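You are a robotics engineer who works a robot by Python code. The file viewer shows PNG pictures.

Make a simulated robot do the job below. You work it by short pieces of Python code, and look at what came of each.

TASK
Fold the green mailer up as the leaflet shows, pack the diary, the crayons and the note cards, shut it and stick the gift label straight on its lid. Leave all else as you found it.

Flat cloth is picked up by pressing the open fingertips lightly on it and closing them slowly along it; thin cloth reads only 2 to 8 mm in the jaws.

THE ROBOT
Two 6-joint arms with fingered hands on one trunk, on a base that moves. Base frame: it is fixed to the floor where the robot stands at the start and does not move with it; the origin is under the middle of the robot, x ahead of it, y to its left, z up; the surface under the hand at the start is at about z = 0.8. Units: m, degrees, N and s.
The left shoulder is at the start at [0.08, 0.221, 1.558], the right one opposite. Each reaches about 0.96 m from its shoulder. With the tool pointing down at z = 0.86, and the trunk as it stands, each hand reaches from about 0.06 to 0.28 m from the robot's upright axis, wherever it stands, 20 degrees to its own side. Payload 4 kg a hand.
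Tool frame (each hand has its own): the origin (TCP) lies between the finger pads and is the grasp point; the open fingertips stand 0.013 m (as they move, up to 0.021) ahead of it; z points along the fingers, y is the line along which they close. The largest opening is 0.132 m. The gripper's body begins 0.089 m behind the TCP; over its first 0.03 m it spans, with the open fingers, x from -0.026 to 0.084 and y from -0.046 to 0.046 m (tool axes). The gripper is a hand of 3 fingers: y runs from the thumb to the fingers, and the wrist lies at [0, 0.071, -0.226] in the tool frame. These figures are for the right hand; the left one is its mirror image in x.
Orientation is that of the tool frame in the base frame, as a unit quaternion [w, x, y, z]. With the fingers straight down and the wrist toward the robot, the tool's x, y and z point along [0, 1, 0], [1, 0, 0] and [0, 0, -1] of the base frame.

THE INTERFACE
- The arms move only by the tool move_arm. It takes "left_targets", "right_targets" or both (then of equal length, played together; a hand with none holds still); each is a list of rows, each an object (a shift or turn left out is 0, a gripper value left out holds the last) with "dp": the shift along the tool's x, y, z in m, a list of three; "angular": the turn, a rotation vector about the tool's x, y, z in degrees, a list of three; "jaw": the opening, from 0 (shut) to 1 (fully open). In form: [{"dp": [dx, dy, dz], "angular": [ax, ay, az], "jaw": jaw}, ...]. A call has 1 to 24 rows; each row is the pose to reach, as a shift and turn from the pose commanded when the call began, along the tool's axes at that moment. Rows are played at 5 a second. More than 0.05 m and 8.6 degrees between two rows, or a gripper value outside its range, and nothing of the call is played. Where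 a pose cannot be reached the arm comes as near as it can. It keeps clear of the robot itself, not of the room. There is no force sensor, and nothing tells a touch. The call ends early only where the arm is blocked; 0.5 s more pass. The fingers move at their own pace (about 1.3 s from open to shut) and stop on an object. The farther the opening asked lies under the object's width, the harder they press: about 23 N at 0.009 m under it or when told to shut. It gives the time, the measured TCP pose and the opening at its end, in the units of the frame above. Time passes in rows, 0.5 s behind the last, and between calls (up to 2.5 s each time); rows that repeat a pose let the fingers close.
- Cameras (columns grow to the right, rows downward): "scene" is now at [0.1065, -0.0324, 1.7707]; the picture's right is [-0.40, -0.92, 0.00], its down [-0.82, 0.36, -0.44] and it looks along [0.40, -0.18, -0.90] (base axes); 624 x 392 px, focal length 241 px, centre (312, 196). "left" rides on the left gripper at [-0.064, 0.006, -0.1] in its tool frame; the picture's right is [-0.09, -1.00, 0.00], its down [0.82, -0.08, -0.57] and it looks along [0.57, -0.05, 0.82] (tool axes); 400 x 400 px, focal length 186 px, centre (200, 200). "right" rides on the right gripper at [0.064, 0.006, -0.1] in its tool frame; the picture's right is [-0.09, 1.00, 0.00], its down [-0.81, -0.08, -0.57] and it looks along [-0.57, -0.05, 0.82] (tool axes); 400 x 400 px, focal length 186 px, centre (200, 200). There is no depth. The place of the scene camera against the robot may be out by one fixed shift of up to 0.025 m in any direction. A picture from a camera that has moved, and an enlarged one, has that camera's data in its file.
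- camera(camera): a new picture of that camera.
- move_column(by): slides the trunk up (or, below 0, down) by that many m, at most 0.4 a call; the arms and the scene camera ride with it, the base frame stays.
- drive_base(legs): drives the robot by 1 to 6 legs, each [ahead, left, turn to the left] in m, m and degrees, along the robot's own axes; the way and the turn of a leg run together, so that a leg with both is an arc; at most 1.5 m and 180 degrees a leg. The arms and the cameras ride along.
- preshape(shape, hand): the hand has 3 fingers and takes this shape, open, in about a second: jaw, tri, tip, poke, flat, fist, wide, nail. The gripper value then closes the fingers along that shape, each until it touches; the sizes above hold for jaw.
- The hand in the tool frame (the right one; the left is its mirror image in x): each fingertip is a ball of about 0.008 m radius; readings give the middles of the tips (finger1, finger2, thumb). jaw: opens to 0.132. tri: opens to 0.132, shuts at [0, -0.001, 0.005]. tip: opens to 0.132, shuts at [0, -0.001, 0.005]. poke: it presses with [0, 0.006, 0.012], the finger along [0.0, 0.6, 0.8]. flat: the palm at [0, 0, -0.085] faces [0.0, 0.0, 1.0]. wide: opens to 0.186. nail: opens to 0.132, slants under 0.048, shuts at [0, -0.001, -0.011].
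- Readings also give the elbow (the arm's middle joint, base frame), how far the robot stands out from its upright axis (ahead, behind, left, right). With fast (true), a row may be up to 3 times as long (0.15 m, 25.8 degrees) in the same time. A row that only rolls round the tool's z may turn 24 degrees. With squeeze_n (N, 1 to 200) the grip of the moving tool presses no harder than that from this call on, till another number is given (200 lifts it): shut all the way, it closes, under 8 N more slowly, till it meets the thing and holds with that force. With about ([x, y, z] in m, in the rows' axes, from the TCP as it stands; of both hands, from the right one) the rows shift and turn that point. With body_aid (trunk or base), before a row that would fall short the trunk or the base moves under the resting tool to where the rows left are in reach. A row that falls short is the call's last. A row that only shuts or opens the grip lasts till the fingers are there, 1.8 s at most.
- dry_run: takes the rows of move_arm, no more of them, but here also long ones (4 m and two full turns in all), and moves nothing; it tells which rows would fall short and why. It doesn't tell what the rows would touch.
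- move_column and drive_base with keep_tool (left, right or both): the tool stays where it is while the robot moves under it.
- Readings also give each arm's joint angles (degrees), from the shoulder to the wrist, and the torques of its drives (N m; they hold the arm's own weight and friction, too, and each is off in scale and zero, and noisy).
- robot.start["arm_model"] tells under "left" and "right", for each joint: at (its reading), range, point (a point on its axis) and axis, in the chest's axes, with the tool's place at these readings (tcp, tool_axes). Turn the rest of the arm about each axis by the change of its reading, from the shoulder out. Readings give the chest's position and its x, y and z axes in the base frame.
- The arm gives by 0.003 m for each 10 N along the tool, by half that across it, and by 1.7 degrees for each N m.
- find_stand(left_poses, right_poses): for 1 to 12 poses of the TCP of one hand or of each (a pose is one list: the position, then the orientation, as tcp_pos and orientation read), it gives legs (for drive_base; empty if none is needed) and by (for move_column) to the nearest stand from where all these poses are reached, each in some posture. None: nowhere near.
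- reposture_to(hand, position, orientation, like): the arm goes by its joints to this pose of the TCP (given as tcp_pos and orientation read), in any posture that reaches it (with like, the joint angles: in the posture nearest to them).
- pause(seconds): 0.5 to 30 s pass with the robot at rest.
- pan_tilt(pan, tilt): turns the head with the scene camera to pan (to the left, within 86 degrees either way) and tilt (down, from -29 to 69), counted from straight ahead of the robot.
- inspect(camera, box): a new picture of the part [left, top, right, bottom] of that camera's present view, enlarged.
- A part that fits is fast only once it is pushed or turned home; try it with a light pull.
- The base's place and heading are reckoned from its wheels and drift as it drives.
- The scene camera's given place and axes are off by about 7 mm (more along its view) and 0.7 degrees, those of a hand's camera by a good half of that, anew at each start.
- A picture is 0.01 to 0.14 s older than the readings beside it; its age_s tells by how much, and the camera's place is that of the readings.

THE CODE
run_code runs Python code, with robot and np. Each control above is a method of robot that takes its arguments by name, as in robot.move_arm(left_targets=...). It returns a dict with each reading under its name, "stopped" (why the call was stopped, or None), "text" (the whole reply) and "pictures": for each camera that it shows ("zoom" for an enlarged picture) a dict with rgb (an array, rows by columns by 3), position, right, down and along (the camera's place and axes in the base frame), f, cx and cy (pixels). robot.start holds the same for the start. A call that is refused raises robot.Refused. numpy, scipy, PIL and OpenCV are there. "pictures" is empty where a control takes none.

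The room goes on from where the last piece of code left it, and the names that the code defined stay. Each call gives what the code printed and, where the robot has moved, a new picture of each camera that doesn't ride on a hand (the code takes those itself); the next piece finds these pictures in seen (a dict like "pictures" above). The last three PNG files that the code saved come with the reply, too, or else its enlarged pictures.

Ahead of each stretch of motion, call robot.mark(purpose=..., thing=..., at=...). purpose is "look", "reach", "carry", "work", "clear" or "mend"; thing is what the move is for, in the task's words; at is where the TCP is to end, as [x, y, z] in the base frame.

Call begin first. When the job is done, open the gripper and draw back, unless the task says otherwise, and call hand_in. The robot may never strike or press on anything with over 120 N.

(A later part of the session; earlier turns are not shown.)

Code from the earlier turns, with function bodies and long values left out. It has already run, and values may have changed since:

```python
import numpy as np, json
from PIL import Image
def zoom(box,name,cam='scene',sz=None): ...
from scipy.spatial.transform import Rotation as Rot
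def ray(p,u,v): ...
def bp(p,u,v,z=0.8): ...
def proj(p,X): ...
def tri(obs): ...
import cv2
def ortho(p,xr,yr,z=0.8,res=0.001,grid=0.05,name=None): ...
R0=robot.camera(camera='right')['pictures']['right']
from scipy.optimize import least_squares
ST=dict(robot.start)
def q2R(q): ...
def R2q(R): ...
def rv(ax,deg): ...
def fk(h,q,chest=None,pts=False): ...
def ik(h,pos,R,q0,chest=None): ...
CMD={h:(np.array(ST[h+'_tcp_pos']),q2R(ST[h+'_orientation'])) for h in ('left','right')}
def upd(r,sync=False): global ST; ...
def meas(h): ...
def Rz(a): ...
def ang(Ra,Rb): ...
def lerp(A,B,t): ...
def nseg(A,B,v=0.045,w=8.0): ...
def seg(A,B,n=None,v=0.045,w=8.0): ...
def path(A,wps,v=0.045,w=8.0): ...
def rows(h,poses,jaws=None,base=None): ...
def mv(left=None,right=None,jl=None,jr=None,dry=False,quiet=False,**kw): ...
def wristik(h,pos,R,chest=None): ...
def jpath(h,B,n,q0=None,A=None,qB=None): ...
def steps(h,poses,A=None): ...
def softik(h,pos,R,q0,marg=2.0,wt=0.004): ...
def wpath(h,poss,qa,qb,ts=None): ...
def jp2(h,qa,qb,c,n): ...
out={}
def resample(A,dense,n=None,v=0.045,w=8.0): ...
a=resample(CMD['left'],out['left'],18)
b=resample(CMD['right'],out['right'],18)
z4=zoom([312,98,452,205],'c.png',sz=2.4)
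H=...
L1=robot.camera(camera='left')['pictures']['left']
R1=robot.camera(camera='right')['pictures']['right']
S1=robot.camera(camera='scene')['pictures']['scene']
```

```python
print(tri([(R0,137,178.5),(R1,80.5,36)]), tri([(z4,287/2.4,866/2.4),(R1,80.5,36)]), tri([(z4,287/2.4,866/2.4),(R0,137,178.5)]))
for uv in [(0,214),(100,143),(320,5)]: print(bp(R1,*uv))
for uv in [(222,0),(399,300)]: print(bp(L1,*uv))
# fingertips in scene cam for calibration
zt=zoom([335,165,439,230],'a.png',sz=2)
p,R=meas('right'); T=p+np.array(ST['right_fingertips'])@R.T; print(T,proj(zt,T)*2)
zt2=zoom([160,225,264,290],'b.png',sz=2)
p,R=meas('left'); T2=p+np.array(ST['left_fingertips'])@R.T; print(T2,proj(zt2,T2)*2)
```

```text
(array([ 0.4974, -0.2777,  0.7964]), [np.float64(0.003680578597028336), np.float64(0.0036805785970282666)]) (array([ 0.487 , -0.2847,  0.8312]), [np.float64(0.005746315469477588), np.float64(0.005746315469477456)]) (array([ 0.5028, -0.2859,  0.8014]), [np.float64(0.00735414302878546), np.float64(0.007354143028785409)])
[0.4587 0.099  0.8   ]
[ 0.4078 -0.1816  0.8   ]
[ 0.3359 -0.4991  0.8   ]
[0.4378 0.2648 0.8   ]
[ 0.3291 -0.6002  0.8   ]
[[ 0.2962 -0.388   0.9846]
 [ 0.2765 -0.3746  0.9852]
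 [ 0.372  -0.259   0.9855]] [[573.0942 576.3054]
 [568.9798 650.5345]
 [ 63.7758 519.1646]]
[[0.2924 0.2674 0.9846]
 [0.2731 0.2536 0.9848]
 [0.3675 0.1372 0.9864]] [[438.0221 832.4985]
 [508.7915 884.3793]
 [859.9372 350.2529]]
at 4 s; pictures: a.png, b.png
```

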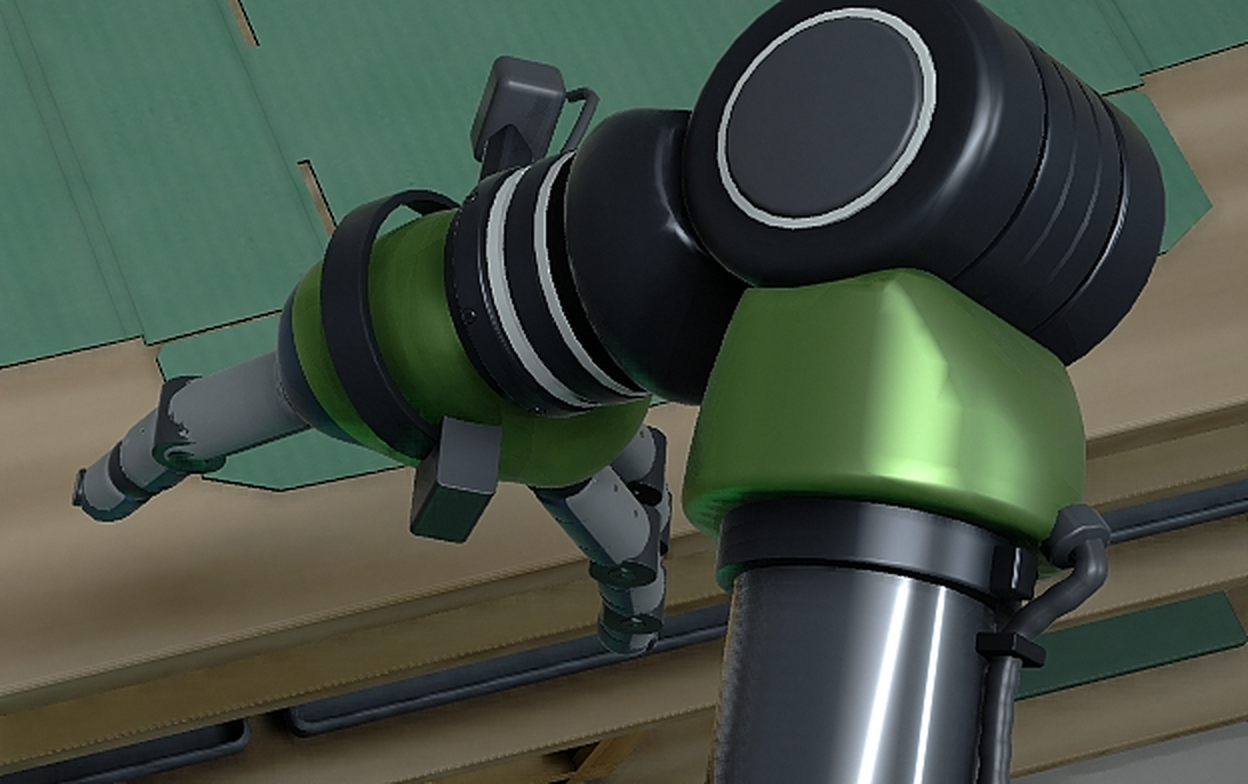

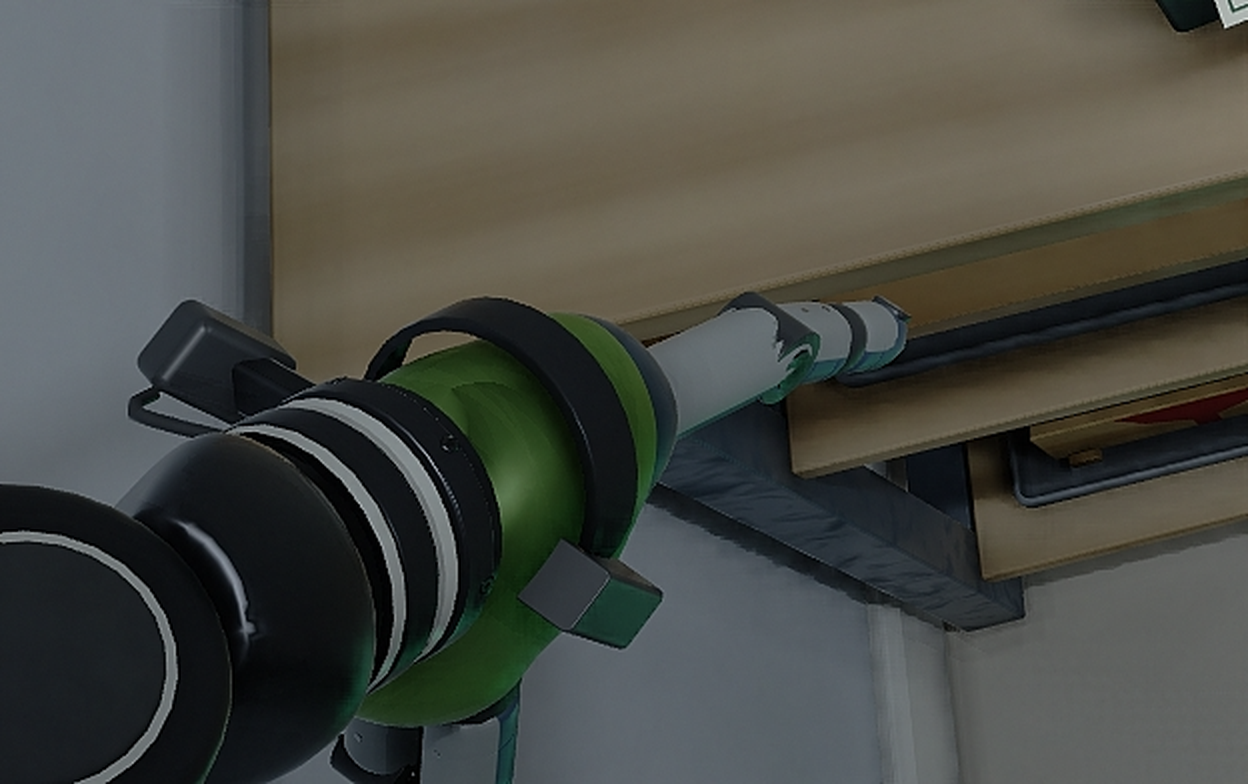

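```python
CAL=[(zt,T[2],(108/2,492/2),dict(ST)),(zt,T[1],(627/2,622/2),dict(ST)),(zt2,T2[2],(878/2,335/2),dict(ST))]
d=Rz(3.6)@np.array([0.012,-0.508,0])
robot.mark(purpose='reach',thing='the green mailer',at=[0.30,-0.865,0.99])
r=upd(robot.drive_base(legs=[[float(d[0]),float(d[1]),-7.1]]),sync=True); print(r['text'])
r=upd(robot.pan_tilt(pan=0,tilt=62),sync=True); print(r['text'])
z5=zoom([212,130,412,270],'a.png',sz=2.4)
```

```text
time_s: 7.8
left_tcp_pos: [0.3653, -0.3225, 0.9902]
left_orientation: [0.002, -0.249, 0.969, 0.0]
left_opening: 0.1319
left_shape: jaw
left_fingertips: [[-0.0122, 0.0743, 0.005], [0.0115, 0.074, 0.0048], [0.001, -0.0755, 0.0038]]
left_joint angles: [10.5, -27.0, 0.0, 124.7, 36.5, -80.6, 113.9]
left_joint torques: [-1.24, -0.31, -1.3, 9.11, 0.46, 0.17, 0.14]
left_elbow: [-0.015, -0.2858, 1.2064]
right_tcp_pos: [0.3147, -0.8396, 0.9897]
right_orientation: [-0.001, 0.936, -0.351, 0.0]
right_opening: 0.1318
right_shape: jaw
right_fingertips: [[0.0118, 0.0738, 0.0053], [-0.012, 0.0742, 0.0047], [-0.0005, -0.0753, 0.0048]]
right_joint angles: [36.9, -18.4, 0.0, 119.0, 40.7, -99.2, 95.5]
right_joint torques: [1.49, 4.1, -2.7, 8.32, 0.34, 0.05, 0.03]
right_elbow: [0.0147, -0.661, 1.1909]
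trunk travel left (down, up): [-0.811, 0.029]
robot x, y, heading: [0.0186, -0.4815, -6.2]
stands out: [0.405, 0.29, 0.32, 0.445]
chest position: [0.0212, -0.4875, 1.558]
chest axes: [[0.9943, -0.1066, -0.0006], [0.1066, 0.9943, 0.0009], [0.0005, -0.001, 1.0]]
head pan, tilt: [-23.6, 63.7]
time_s: 9.1
left_tcp_pos: [0.3662, -0.3211, 0.9894]
left_orientation: [0.002, -0.249, 0.969, 0.0]
left_opening: 0.1319
left_shape: jaw
left_fingertips: [[-0.0122, 0.0743, 0.005], [0.0115, 0.074, 0.0048], [0.001, -0.0755, 0.0038]]
left_joint angles: [10.5, -27.0, 0.0, 124.7, 36.5, -80.6, 113.9]
left_joint torques: [-0.34, -0.32, -1.55, 9.91, 0.46, 0.19, 0.01]
left_elbow: [-0.015, -0.2858, 1.2064]
right_tcp_pos: [0.3142, -0.8381, 0.9909]
right_orientation: [-0.001, 0.936, -0.351, 0.0]
right_opening: 0.1318
right_shape: jaw
right_fingertips: [[0.0118, 0.0738, 0.0053], [-0.012, 0.0742, 0.0047], [-0.0005, -0.0753, 0.0048]]
right_joint angles: [36.9, -18.4, 0.0, 119.0, 40.7, -99.2, 95.5]
right_joint torques: [1.01, 3.86, -2.48, 8.7, 0.3, 0.02, -0.02]
right_elbow: [0.0143, -0.6555, 1.1889]
trunk travel left (down, up): [-0.811, 0.029]
robot x, y, heading: [0.0186, -0.4814, -6.2]
stands out: [0.405, 0.29, 0.321, 0.444]
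chest position: [0.0202, -0.4866, 1.5584]
chest axes: [[0.9943, -0.1066, -0.0006], [0.1066, 0.9943, 0.0002], [0.0006, -0.0003, 1.0]]
head pan, tilt: [-0.1, 62.0]
at 9 s; pictures: scene, a.png
```

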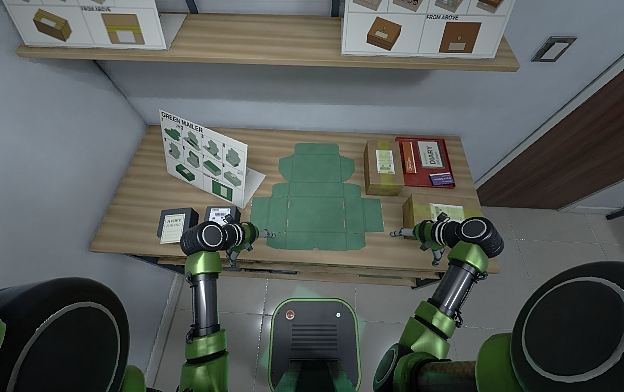

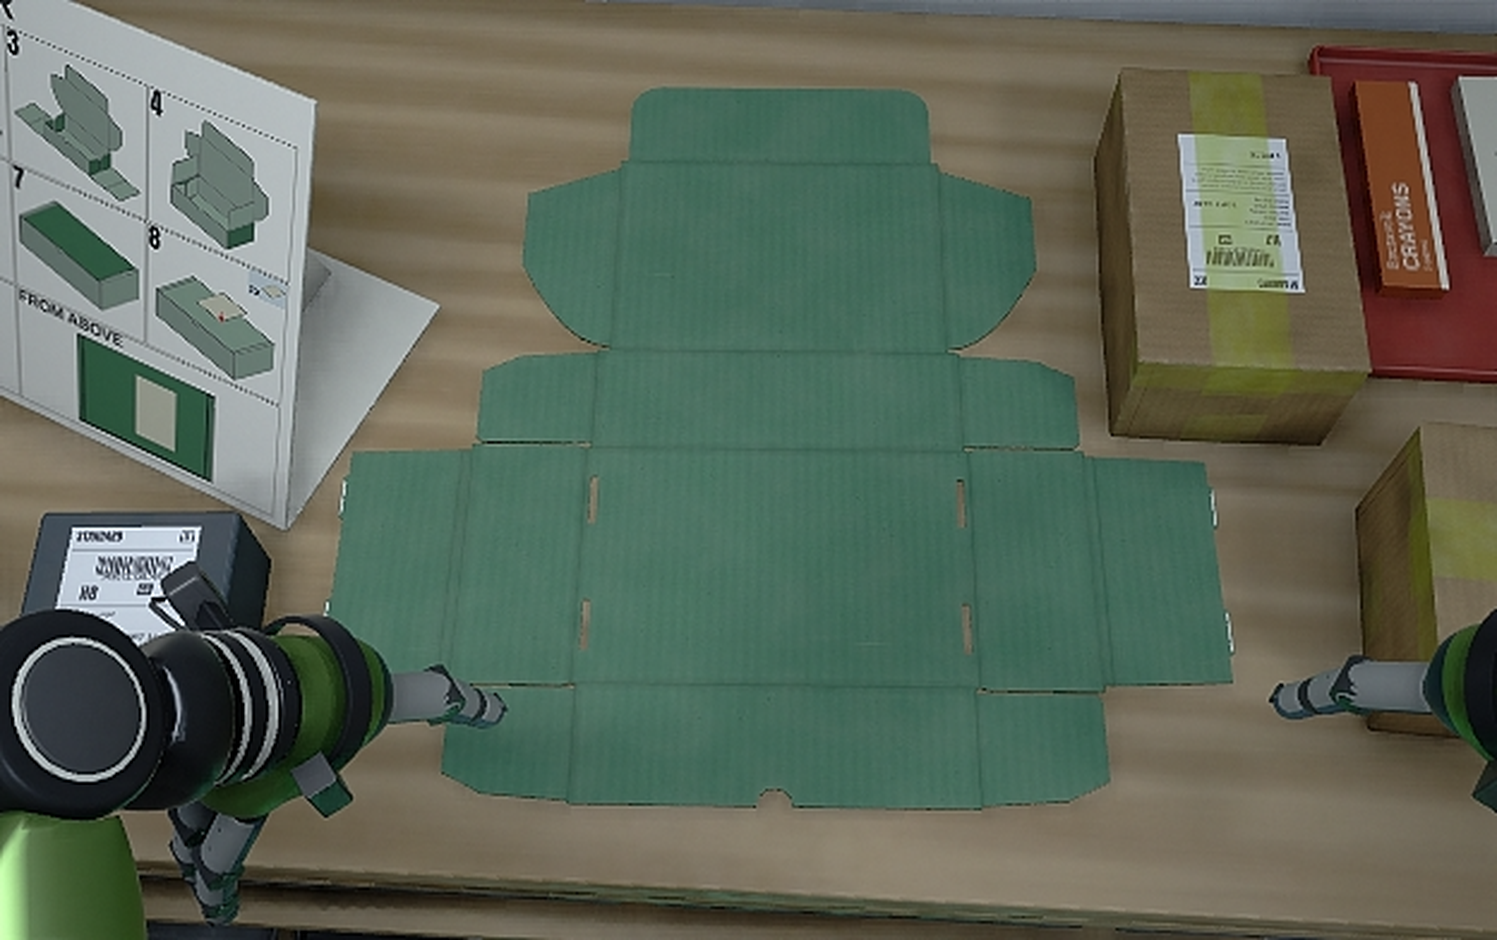

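```python
def snap(c): return robot.camera(camera=c)['pictures'][c]
L2=snap('left');R2=snap('right');S2=snap('scene')
Image.fromarray(np.hstack([L2['rgb'],R2['rgb']])).resize((1600,800),Image.LANCZOS).save('c.png')
za=zoom([215,195,319,260],'a.png',sz=2.4)
p,R=meas('left'); TL=p+np.array(ST['left_fingertips'])@R.T; print(TL,proj(za,TL)*2.4)
zb=zoom([320,190,424,255],'b.png',sz=2.4)
p,R=meas('right'); TR=p+np.array(ST['right_fingertips'])@R.T; print(TR,proj(zb,TR)*2.4)
print({k:v for k,v in S2.items() if k!='rgb'})
```

```text
[[ 0.3411 -0.2501  0.9844]
 [ 0.3205 -0.2618  0.9845]
 [ 0.4017 -0.3877  0.9857]] [[ 204.9993  939.5516]
 [ 253.0489 1026.3898]
 [ 807.8514  616.4841]]
[[ 0.2746 -0.9015  0.9855]
 [ 0.2564 -0.8861  0.9861]
 [ 0.3633 -0.781   0.9862]] [[1592.5084  991.5434]
 [1554.5389 1079.8782]
 [ 972.126   670.0407]]
{'position': array([ 0.1304, -0.4979,  1.7733]), 'right': array([-0.108 , -0.9942, -0.0002]), 'down': array([-0.8783,  0.0955, -0.4685]), 'along': array([ 0.4658, -0.0504, -0.8834]), 'f': 240.8, 'cx': 312.0, 'cy': 196.0, 'age_s': 0.079}
at 9 s; pictures: c.png, a.png, b.png
```

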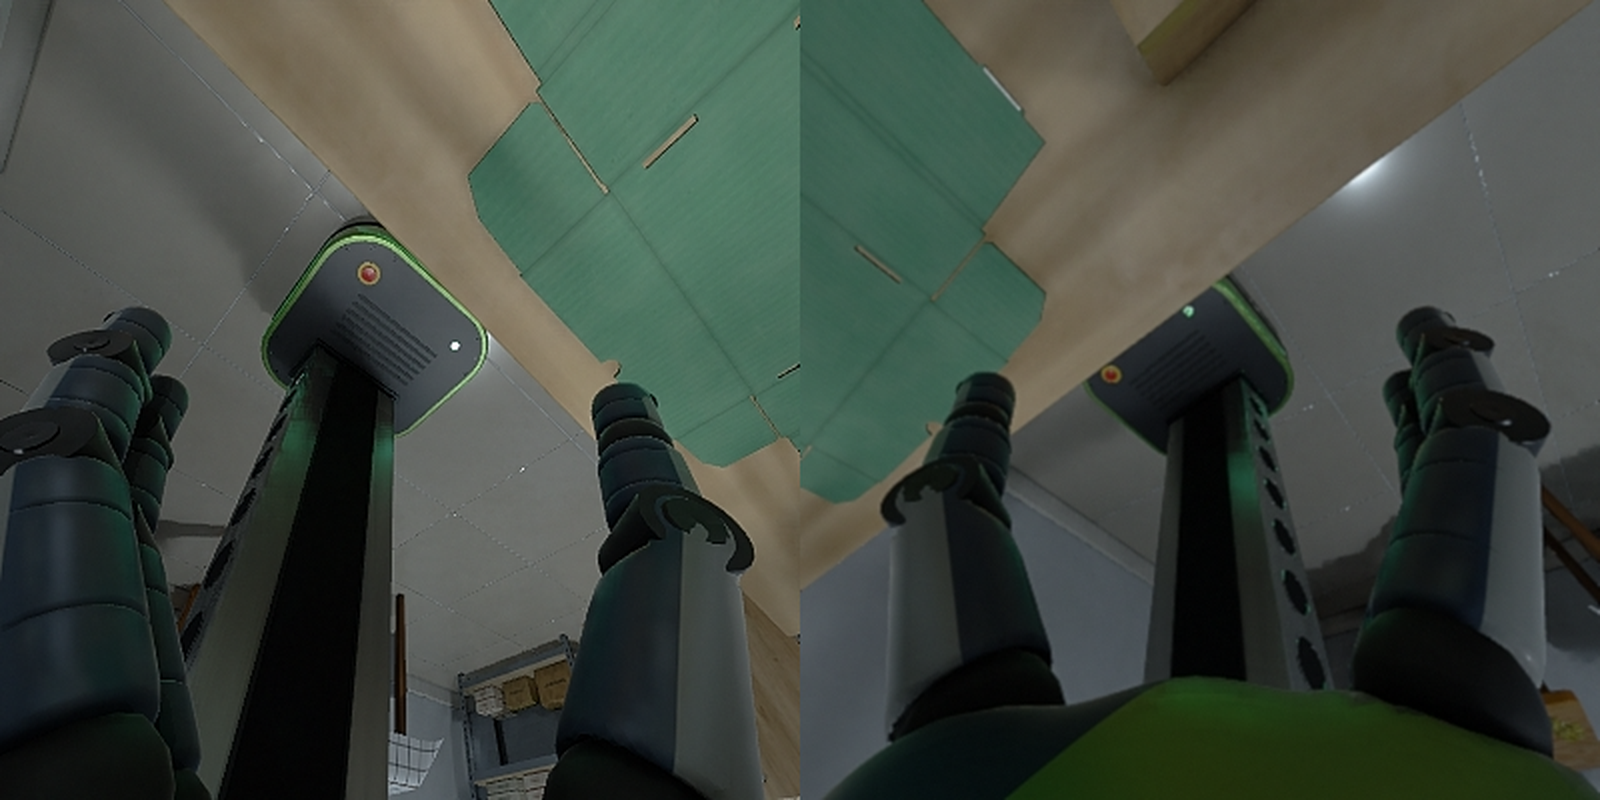

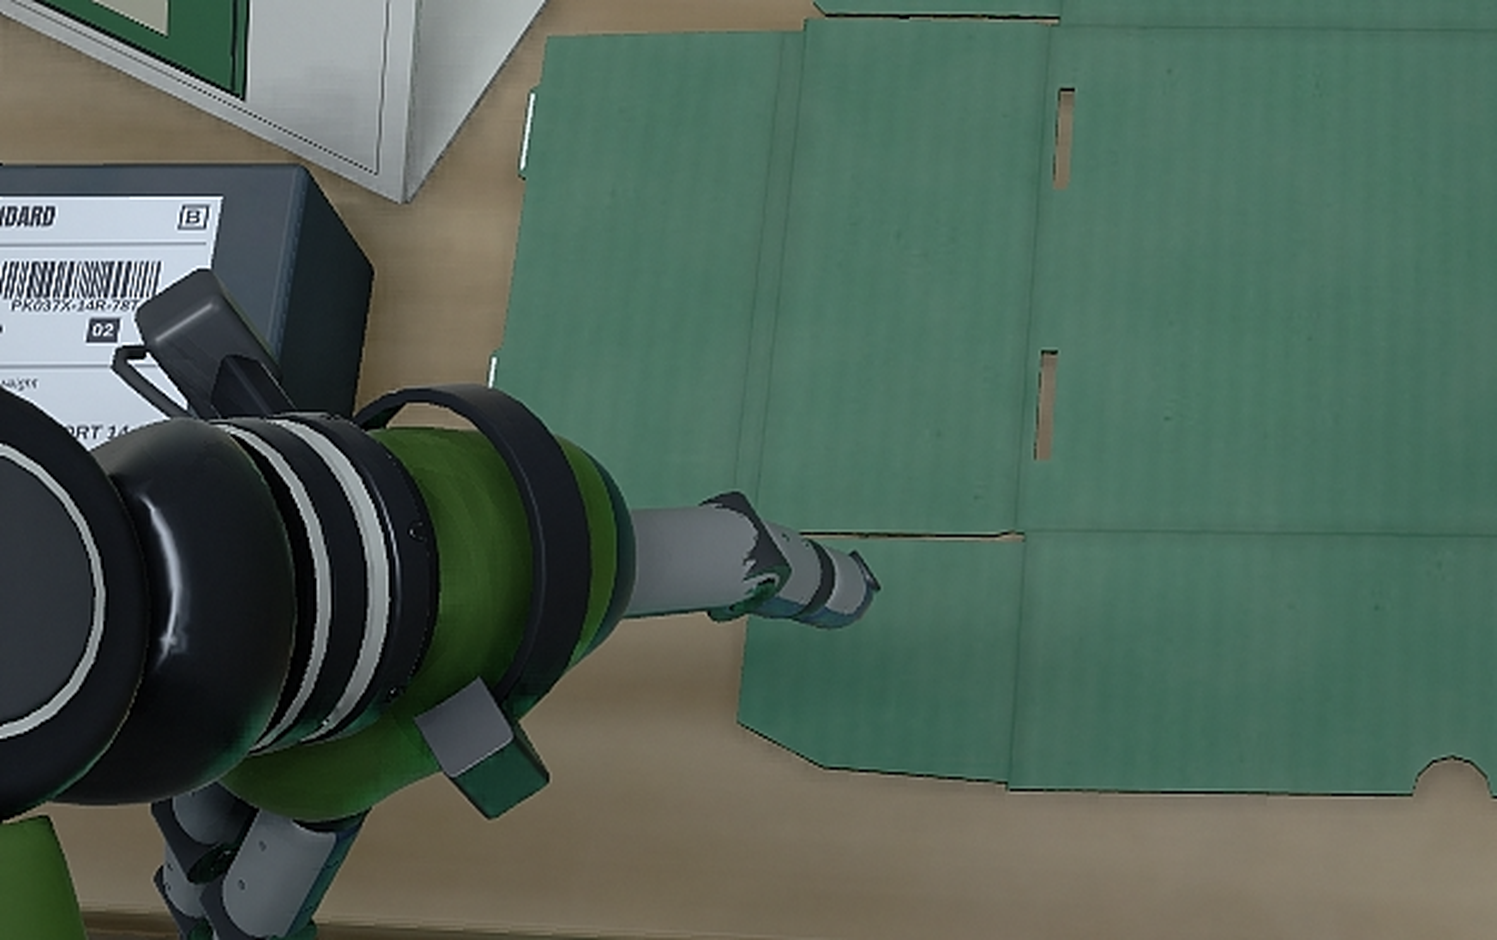

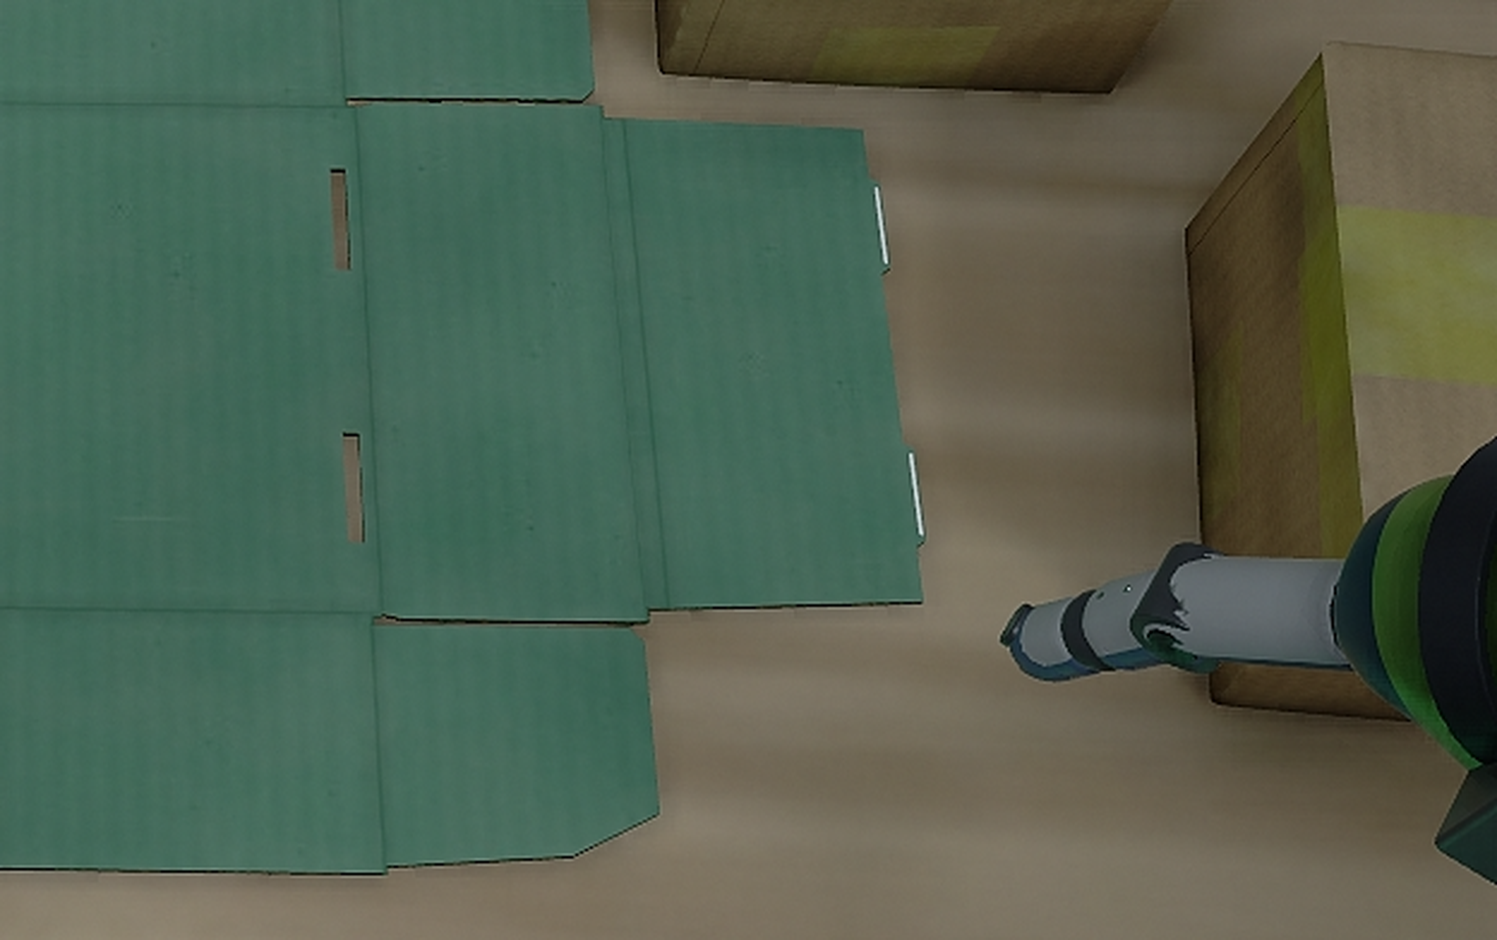

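```python
def draw(p,pts,name=None,sz=2,r=None,lines=None,col=(255,0,0)):
    im=np.ascontiguousarray(np.array(Image.fromarray(p['rgb']).resize((int(p['rgb'].shape[1]*sz),int(p['rgb'].shape[0]*sz)),Image.LANCZOS)))
    if pts is not None and len(pts):
        pts=np.atleast_2d(pts); uv=proj(p,pts)*sz
        for X,(u,v) in zip(pts,uv):
            d=(X-p['position'])@p['along']
            if d>0.005 and abs(u)<1e4 and abs(v)<1e4: cv2.circle(im,(int(u),int(v)),int(r*p['f']*sz/d) if r else 3,col,1,cv2.LINE_AA)
    for L in (lines or []):
        L=np.array(L)
        for a,b in zip(L[:-1],L[1:]):
            da=(a-p['position'])@p['along']; db=(b-p['position'])@p['along']
            if da<0.01 and db<0.01: continue
            if da<0.01: a=a+(b-a)*(0.01-da)/(db-da)
            if db<0.01: b=b+(a-b)*(0.01-db)/(da-db)
            uv=np.clip(proj(p,np.array([a,b]))*sz,-3e4,3e4)
            cv2.line(im,tuple((uv[0]*8).astype(int)),tuple((uv[1]*8).astype(int)),col,1,cv2.LINE_AA,3)
    if name: Image.fromarray(im).save(name)
    return im
def zc(cam,box): return robot.inspect(camera=cam,box=box)['pictures']['zoom']
a=zc('right',[30,165,150,285]); b=zc('right',[265,140,385,260]); c=zc('left',[15,140,135,260]); d=zc('left',[265,170,385,290])
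Image.fromarray(np.vstack([np.hstack([draw(a,TR,r=0.008,sz=1.6),draw(b,TR,r=0.008,sz=1.6)]),np.hstack([draw(c,TL,r=0.008,sz=1.6),draw(d,TL,r=0.008,sz=1.6)])])).save('a.png')
zl=zc('left',[220,0,400,240]); Image.fromarray(zl['rgb']).resize((1200,1200),Image.LANCZOS).save('b.png')
zr=zc('right',[0,0,200,200]); Image.fromarray(zr['rgb']).resize((1200,1200),Image.LANCZOS).save('c.png')
print(zl['rgb'].shape,zl['f'],zl['cx'],zl['cy'],zr['f'],zr['cx'],zr['cy'])
```

```text
(400, 400, 3) 310.0 66.7 333.3 372.0 400.0 400.0
at 9 s; pictures: a.png, b.png, c.png
```

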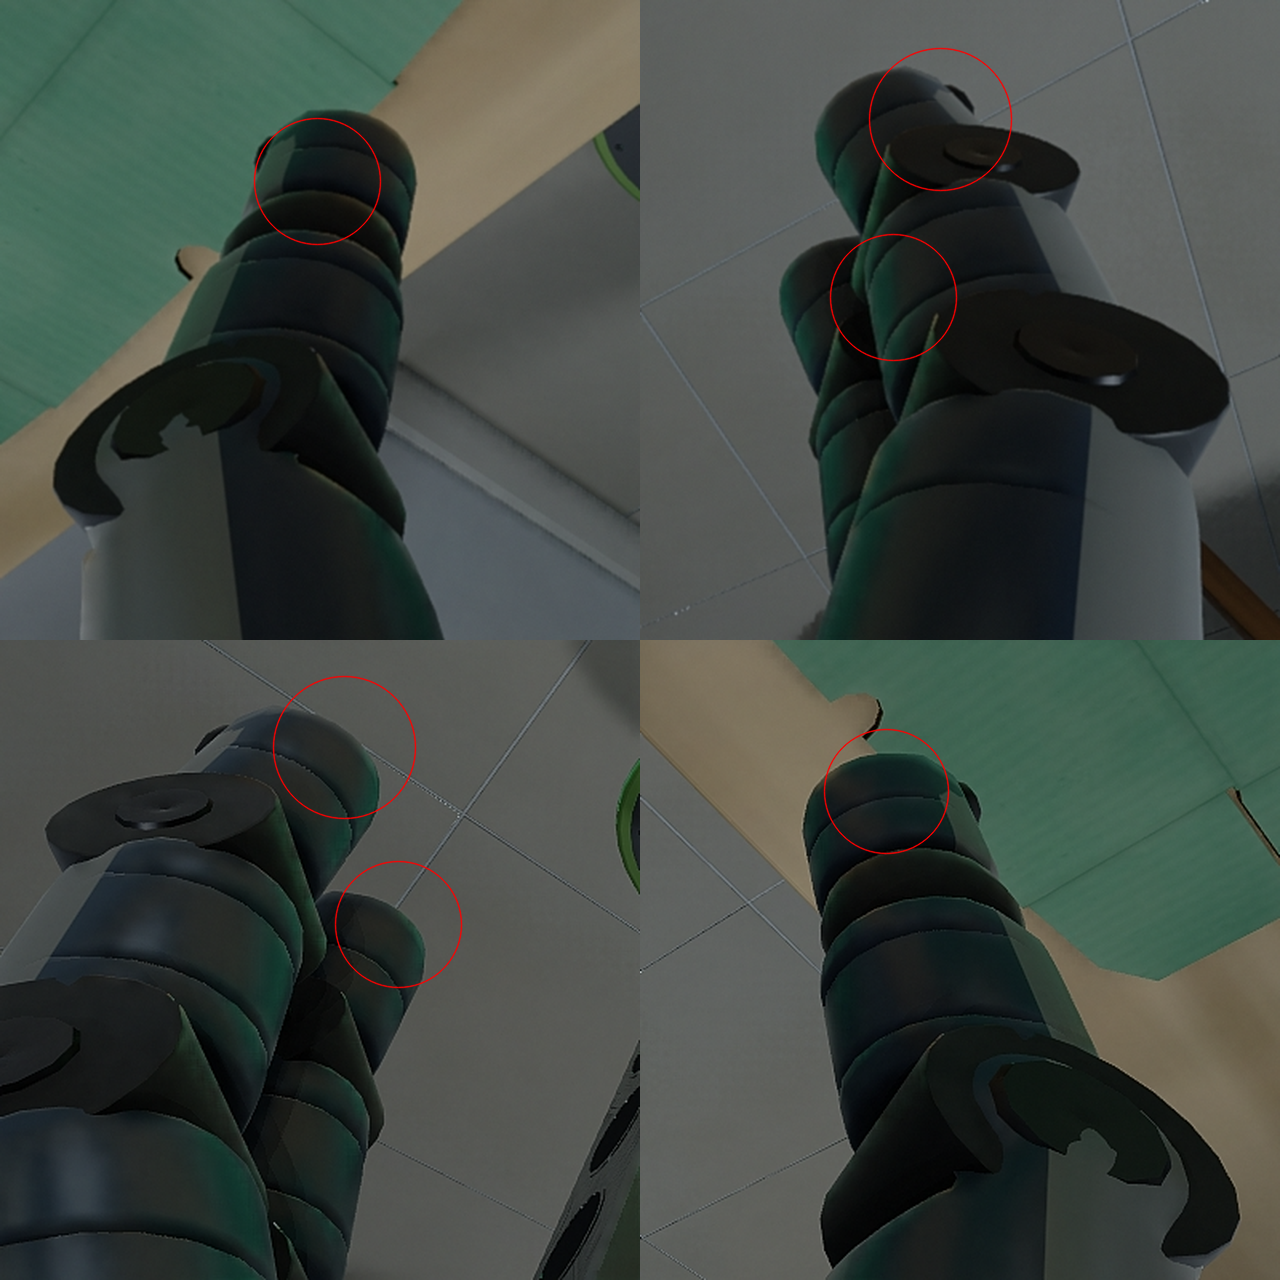

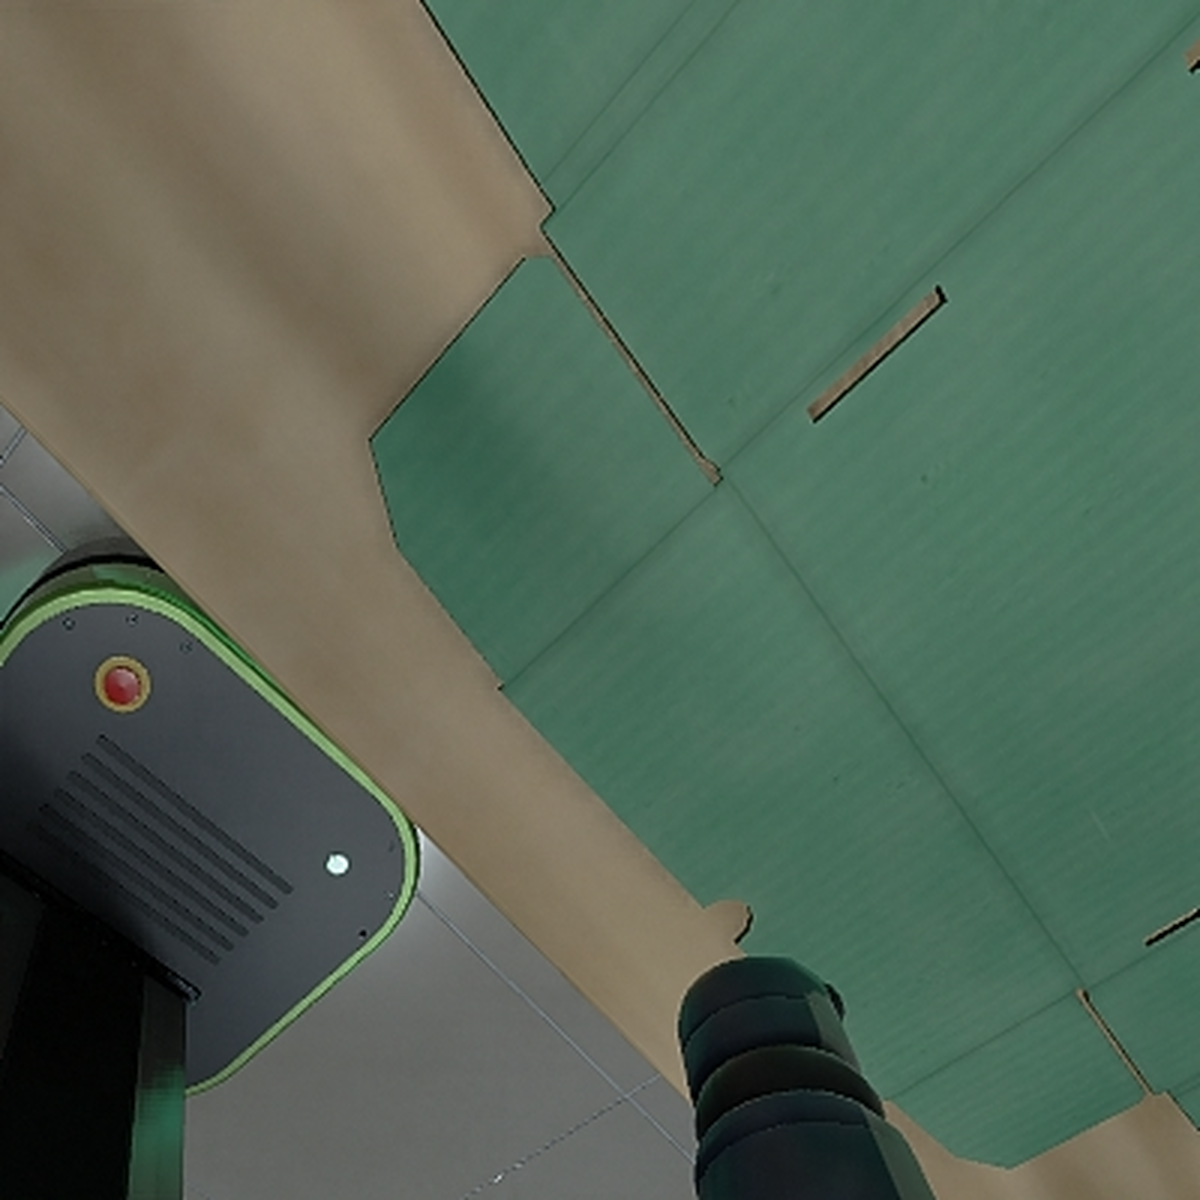

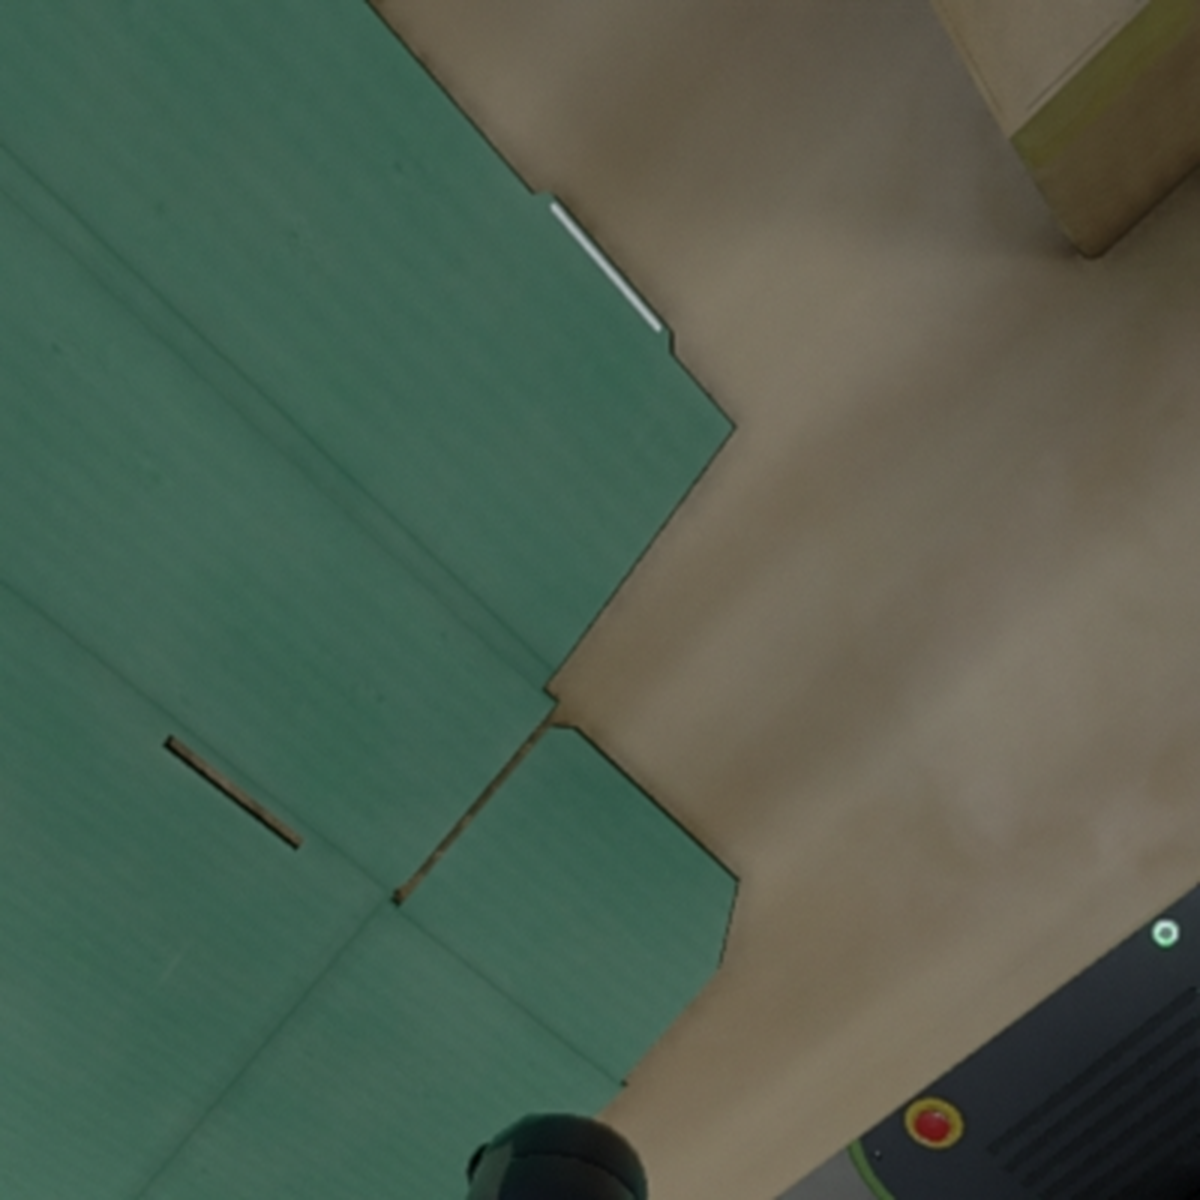

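```python
OFF={'scene':np.zeros(9),'left':np.zeros(6),'right':np.zeros(6)}
def cor(p,cam,o=None):
    o=OFF[cam] if o is None else o
    A=np.array([p['right'],p['down'],p['along']]).T
    U,_,Vt=np.linalg.svd(A); A=U@Vt
    pos=np.array(p['position'])+A@o[:3]
    if cam=='scene': pos=pos+Rz(p.get('hd',-6.2))@o[6:9]
    A2=A@Rot.from_rotvec(o[3:6]).as_matrix()
    q=dict(p); q.update(position=pos,right=A2[:,0],down=A2[:,1],along=A2[:,2]); return q
for h,pp in (('left',L2),('right',R2)):
    p,R=meas(h); print(h,R.T@(pp['position']-p),R.T@pp['along'])
zt['hd']=zt2['hd']=z4['hd']=-0.1
OBS=[] # (cam,pic,name or xyz,u,v,sigma px)
def add(cam,pic,s,d,sig=1.0):
    for k,(u,v) in d.items(): OBS.append((cam,pic,k,u/s,v/s,sig))
add('left',zl,3,dict(FLc=(718,483),FLe=(371,440),FLe2=(399,550),FLw=(500,688),sLf=(940,294),sLn=(811,416),FRc=(1081,991),FRe=(1008,1167),sRn=(1149,943),btn=(122,685),led=(337,864)))
add('right',zr,3,dict(FRc=(398,902),FRe=(738,880),FRe2=(720,966),FRw=(626,1084),RiF=(735,427),sRf=(168,741),sRn=(299,845),RoF=(558,702),btn=(933,1123),led=(1165,933)))
add('scene',za,2.4,dict(FLc=(1022,540),FLe=(738,721),FLe2=(822,766),FLw=(1007,789),sLf=(1049,352),sLn=(1043,460)))
add('scene',zb,2.4,dict(FRc=(374,621),FRe=(659,814),FRe2=(574,855),FRw=(386,873),RiF=(922,602),sRf=(351,434),sRn=(356,542),RoF=(649,622)))
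add('scene',S2,1,dict(btn=(290.3,314.7),led=(338.7,315)),0.7)
FIX=[('scene',za,TL[2],845/2.4,592/2.4,2),('scene',zb,TR[2],1045/2.4,647/2.4,2),('scene',zt,T[2],54,246,2),('scene',zt,T[1],313.5,311,2),('scene',zt2,T2[2],439,167.5,2),
 ('right',a,TR[2],338/1.6,175/1.6,5),('right',b,TR[0],(885-640)/1.6,137/1.6,5),('right',b,TR[1],(842-640)/1.6,298/1.6,5),
 ('left',c,TL[0],308/1.6,(778-640)/1.6,5),('left',c,TL[1],362/1.6,(953-640)/1.6,5),('left',d,TL[2],(875-640)/1.6,(815-640)/1.6,5)]
def BA(OBS,FIX,extra=None,show=True):
    names=sorted({o[2] for o in OBS})
    X0=[tri([(cor(o[1],o[0]),o[3],o[4]) for o in OBS if o[2]==n])[0] for n in names]
    sig=np.r_[[.005,.005,.007],[.01]*3,[.014]*3,[.003,.003,.005],[.006]*3,[.003,.003,.005],[.006]*3]
    def f(x):
        O={'scene':x[:9],'left':x[9:15],'right':x[15:21]}; P=dict(zip(names,x[21:].reshape(-1,3))); r=[x[:21]/sig]; C={}
        def gc(pic,cam):
            if id(pic) not in C: C[id(pic)]=cor(pic,cam,O[cam])
            return C[id(pic)]
        for cam,pic,k,u,v,s in OBS: r.append((proj(gc(pic,cam),P[k])[0]-[u,v])/s)
        for cam,pic,X,u,v,s in FIX: r.append((proj(gc(pic,cam),X)[0]-[u,v])/s)
        if extra: r.append(extra(P))
        return np.concatenate(r)
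    s=least_squares(f,np.r_[OFF['scene'],OFF['left'],OFF['right'],np.ravel(X0)],x_scale=0.01)
    x=s.x; OFF.update(scene=x[:9],left=x[9:15],right=x[15:21]); P=dict(zip(names,x[21:].reshape(-1,3)))
    if show: print(OFF,'rms',np.sqrt(np.mean(s.fun**2))); print(s.fun[21:].round(1))
    return P
P=BA(OBS,FIX)
for k,v in P.items(): print(k,v)
```

```text
left [-0.0639  0.0068 -0.1   ] [ 0.5759 -0.0554  0.8156]
right [ 0.064   0.0059 -0.0986] [-0.5728 -0.0542  0.8179]
{'scene': array([-0.0033, -0.0011,  0.0049, -0.0042, -0.006 ,  0.0033,  0.0009,  0.0018, -0.0153]), 'left': array([ 0.0024, -0.0033,  0.0023,  0.0025,  0.0015, -0.0029]), 'right': array([ 0.0018,  0.0007, -0.0084,  0.0036, -0.0017, -0.0048])} rms 0.3909304081342686
[-0.3  0.1 -0.1  0.  -0.2  0.  -0.2  0.1  0.4 -0.3  0.  -0.  -0.5 -0.3  0.5 -0.2 -0.1  0.   0.1  0.1  0.1  0.2 -0.6  0.1  0.3  0.1 -0.1 -0.   0.2
  0.1 -0.2 -0.1 -0.1 -0.1  0.1  0.1 -0.1 -0.1  0.  -0.1  0.3 -0.1  0.1 -0.3  0.1 -0.1  0.1 -0.1  0.1 -0.2  0.   0.7 -0.   0.1  0.5  0.2 -0.2  0.1
  0.   0.1 -0.1 -0.2  0.   0.2  0.   0.2  0.  -0.2  0.   0.1 -0.3 -0.  -0.8 -0.2 -1.   0.4 -0.2 -0.8 -0.  -0.5 -0.1  0.1  0.3  0.   0.7  0.3 -0.2
 -0.4  0.3  0.2  0.  -0.5  0.5 -0.2  0.2  0.8]
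FLc [ 0.4746 -0.4155  0.8063]
FLe [ 0.4303 -0.3335  0.8061]
FLe2 [ 0.4148 -0.3565  0.8067]
FLw [ 0.4033 -0.407   0.8046]
FRc [ 0.4446 -0.6611  0.8052]
FRe [ 0.3809 -0.7299  0.804 ]
FRe2 [ 0.3722 -0.7043  0.8037]
FRw [ 0.373  -0.6516  0.8042]
RiF [ 0.4331 -0.8177  0.8044]
RoF [ 0.4359 -0.7388  0.8046]
btn [ 0.187  -0.3664  0.2697]
led [ 0.1573 -0.6309  0.2666]
sLf [ 0.5308 -0.4267  0.8063]
sLn [ 0.4979 -0.4229  0.8061]
sRf [ 0.5017 -0.6639  0.8058]
sRn [ 0.4687 -0.6597  0.806 ]
at 9 s; pictures: none, as the robot has not moved
```

```python
dv=P['FLc']-P['FRc']; HB=np.degrees(np.arctan2(-dv[0],dv[1])); print(HB,np.linalg.norm(dv))
BR=Rz(HB); BO=(P['FLc']+P['FRc'])/2+BR@np.array([0.083,0,0]); BO[2]=0.8035; print(BO)
def W(x,y=None,z=None):
    v=np.array(x,float) if y is None else np.array([x,y,z],float)
    return BO+v@BR.T
def B(X): return (np.array(X)-BO)@BR
def toB(p):
    q=dict(p); q.update(position=B(p['position']),right=p['right']@BR,down=p['down']@BR,along=p['along']@BR); return q
def cb(p,cam='scene'): return toB(cor(p,cam))
ortho(cb(z5),(-0.22,0.42),(-0.36,0.36),z=0.0015,res=0.0005,grid=0.05,name='a.png');
for k,v in P.items(): print(k,B(v))
```

```text
-6.96006815851415 0.24741740721473934
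[ 0.542  -0.5484  0.8035]
FLc [-0.083   0.1237  0.0028]
FLe [-0.1369  0.1998  0.0026]
FLe2 [-0.1495  0.175   0.0032]
FLw [-0.1548  0.1235  0.0011]
FRc [-0.083  -0.1237  0.0017]
FRe [-0.1379 -0.1997  0.0005]
FRe2 [-0.1496 -0.1754  0.0002]
FRw [-0.1552 -0.123   0.0007]
RiF [-0.0754 -0.2806  0.0009]
RoF [-0.0822 -0.2019  0.0011]
btn [-0.3744  0.1376 -0.5338]
led [-0.3719 -0.1285 -0.5369]
sLf [-0.0258  0.1194  0.0028]
sLn [-0.0589  0.1192  0.0026]
sRf [-0.026  -0.1195  0.0023]
sRn [-0.0592 -0.1194  0.0025]
at 9 s; pictures: a.png
```

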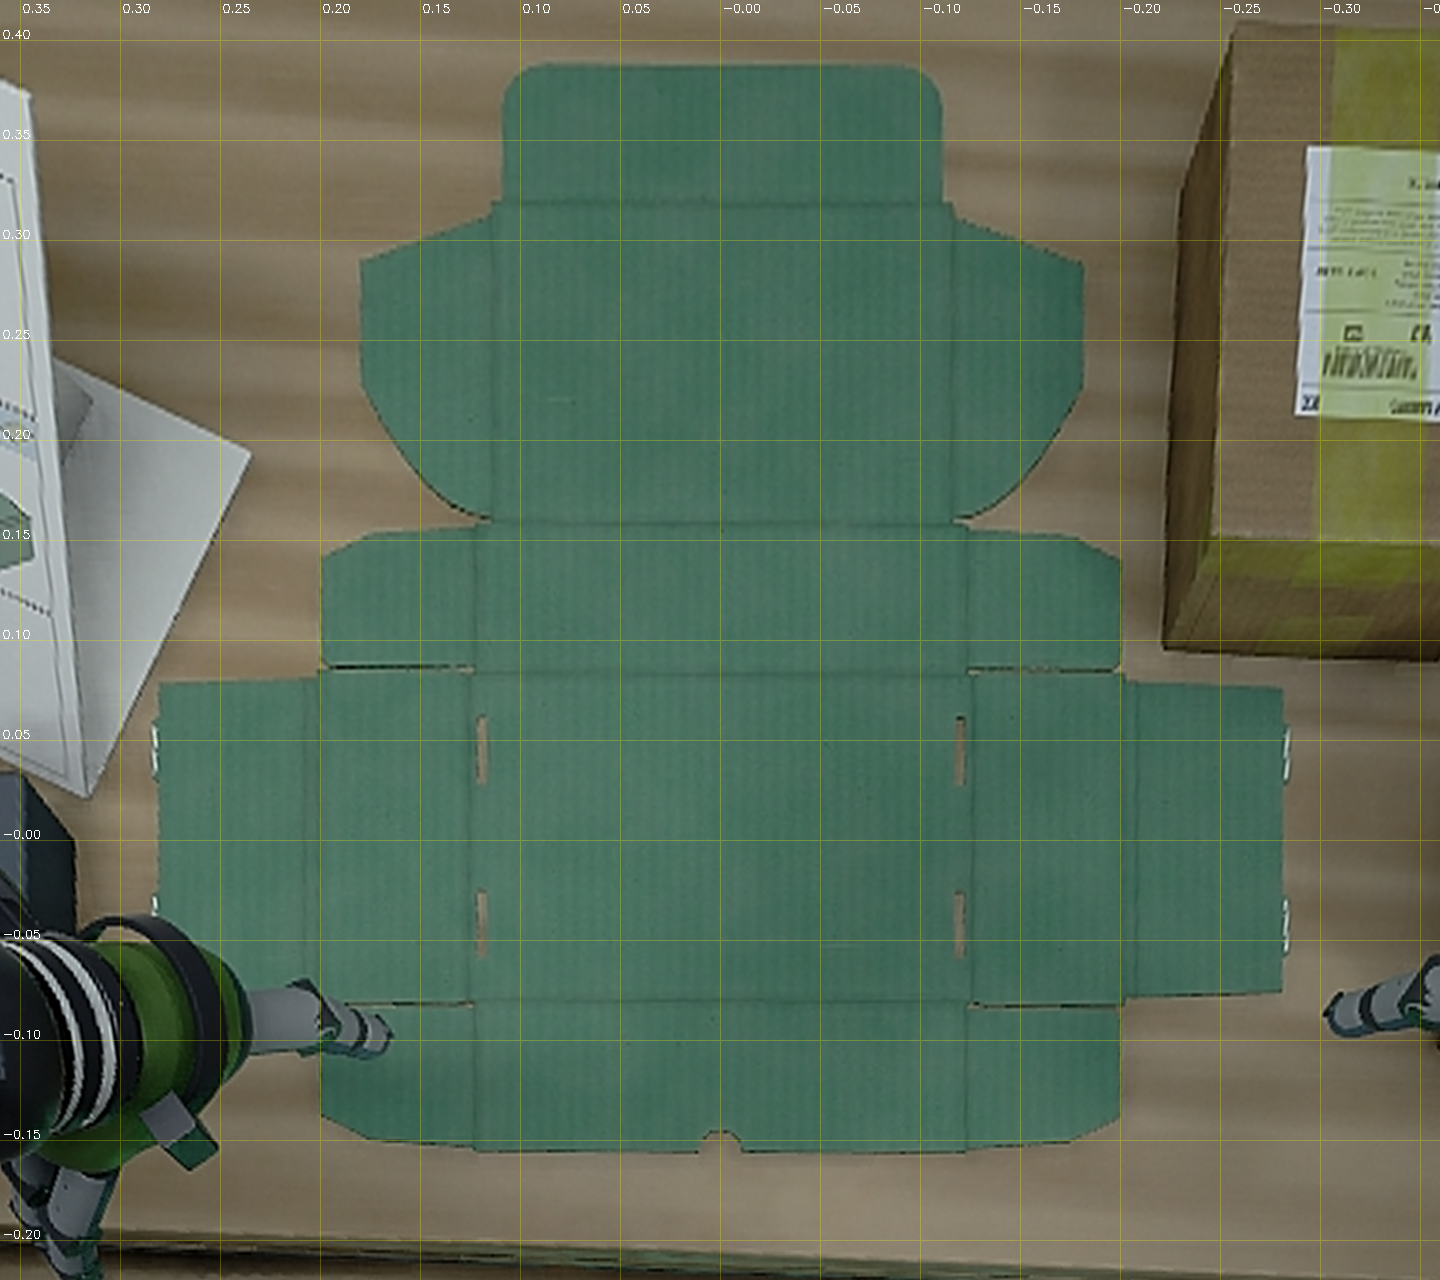

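```python
BO=W(0.0015,0,0)
robot.mark(purpose='reach',thing='the green mailer, front wall',at=W(-0.16,-0.08,0.06).tolist())
r=upd(robot.preshape(shape='nail',hand='right')); print(r['right_fingertips'],r['right_opening'])
R3=snap('right'); Image.fromarray(R3['rgb']).resize((1000,1000),Image.LANCZOS).save('a.png')
zoom([385,205,489,270],'b.png',sz=2);
```

```text
[[0.0118, 0.0738, 0.0053], [-0.012, 0.0742, 0.0047], [-0.0005, -0.0753, 0.0048]] 0.1318
at 10 s; pictures: scene, a.png, b.png
```

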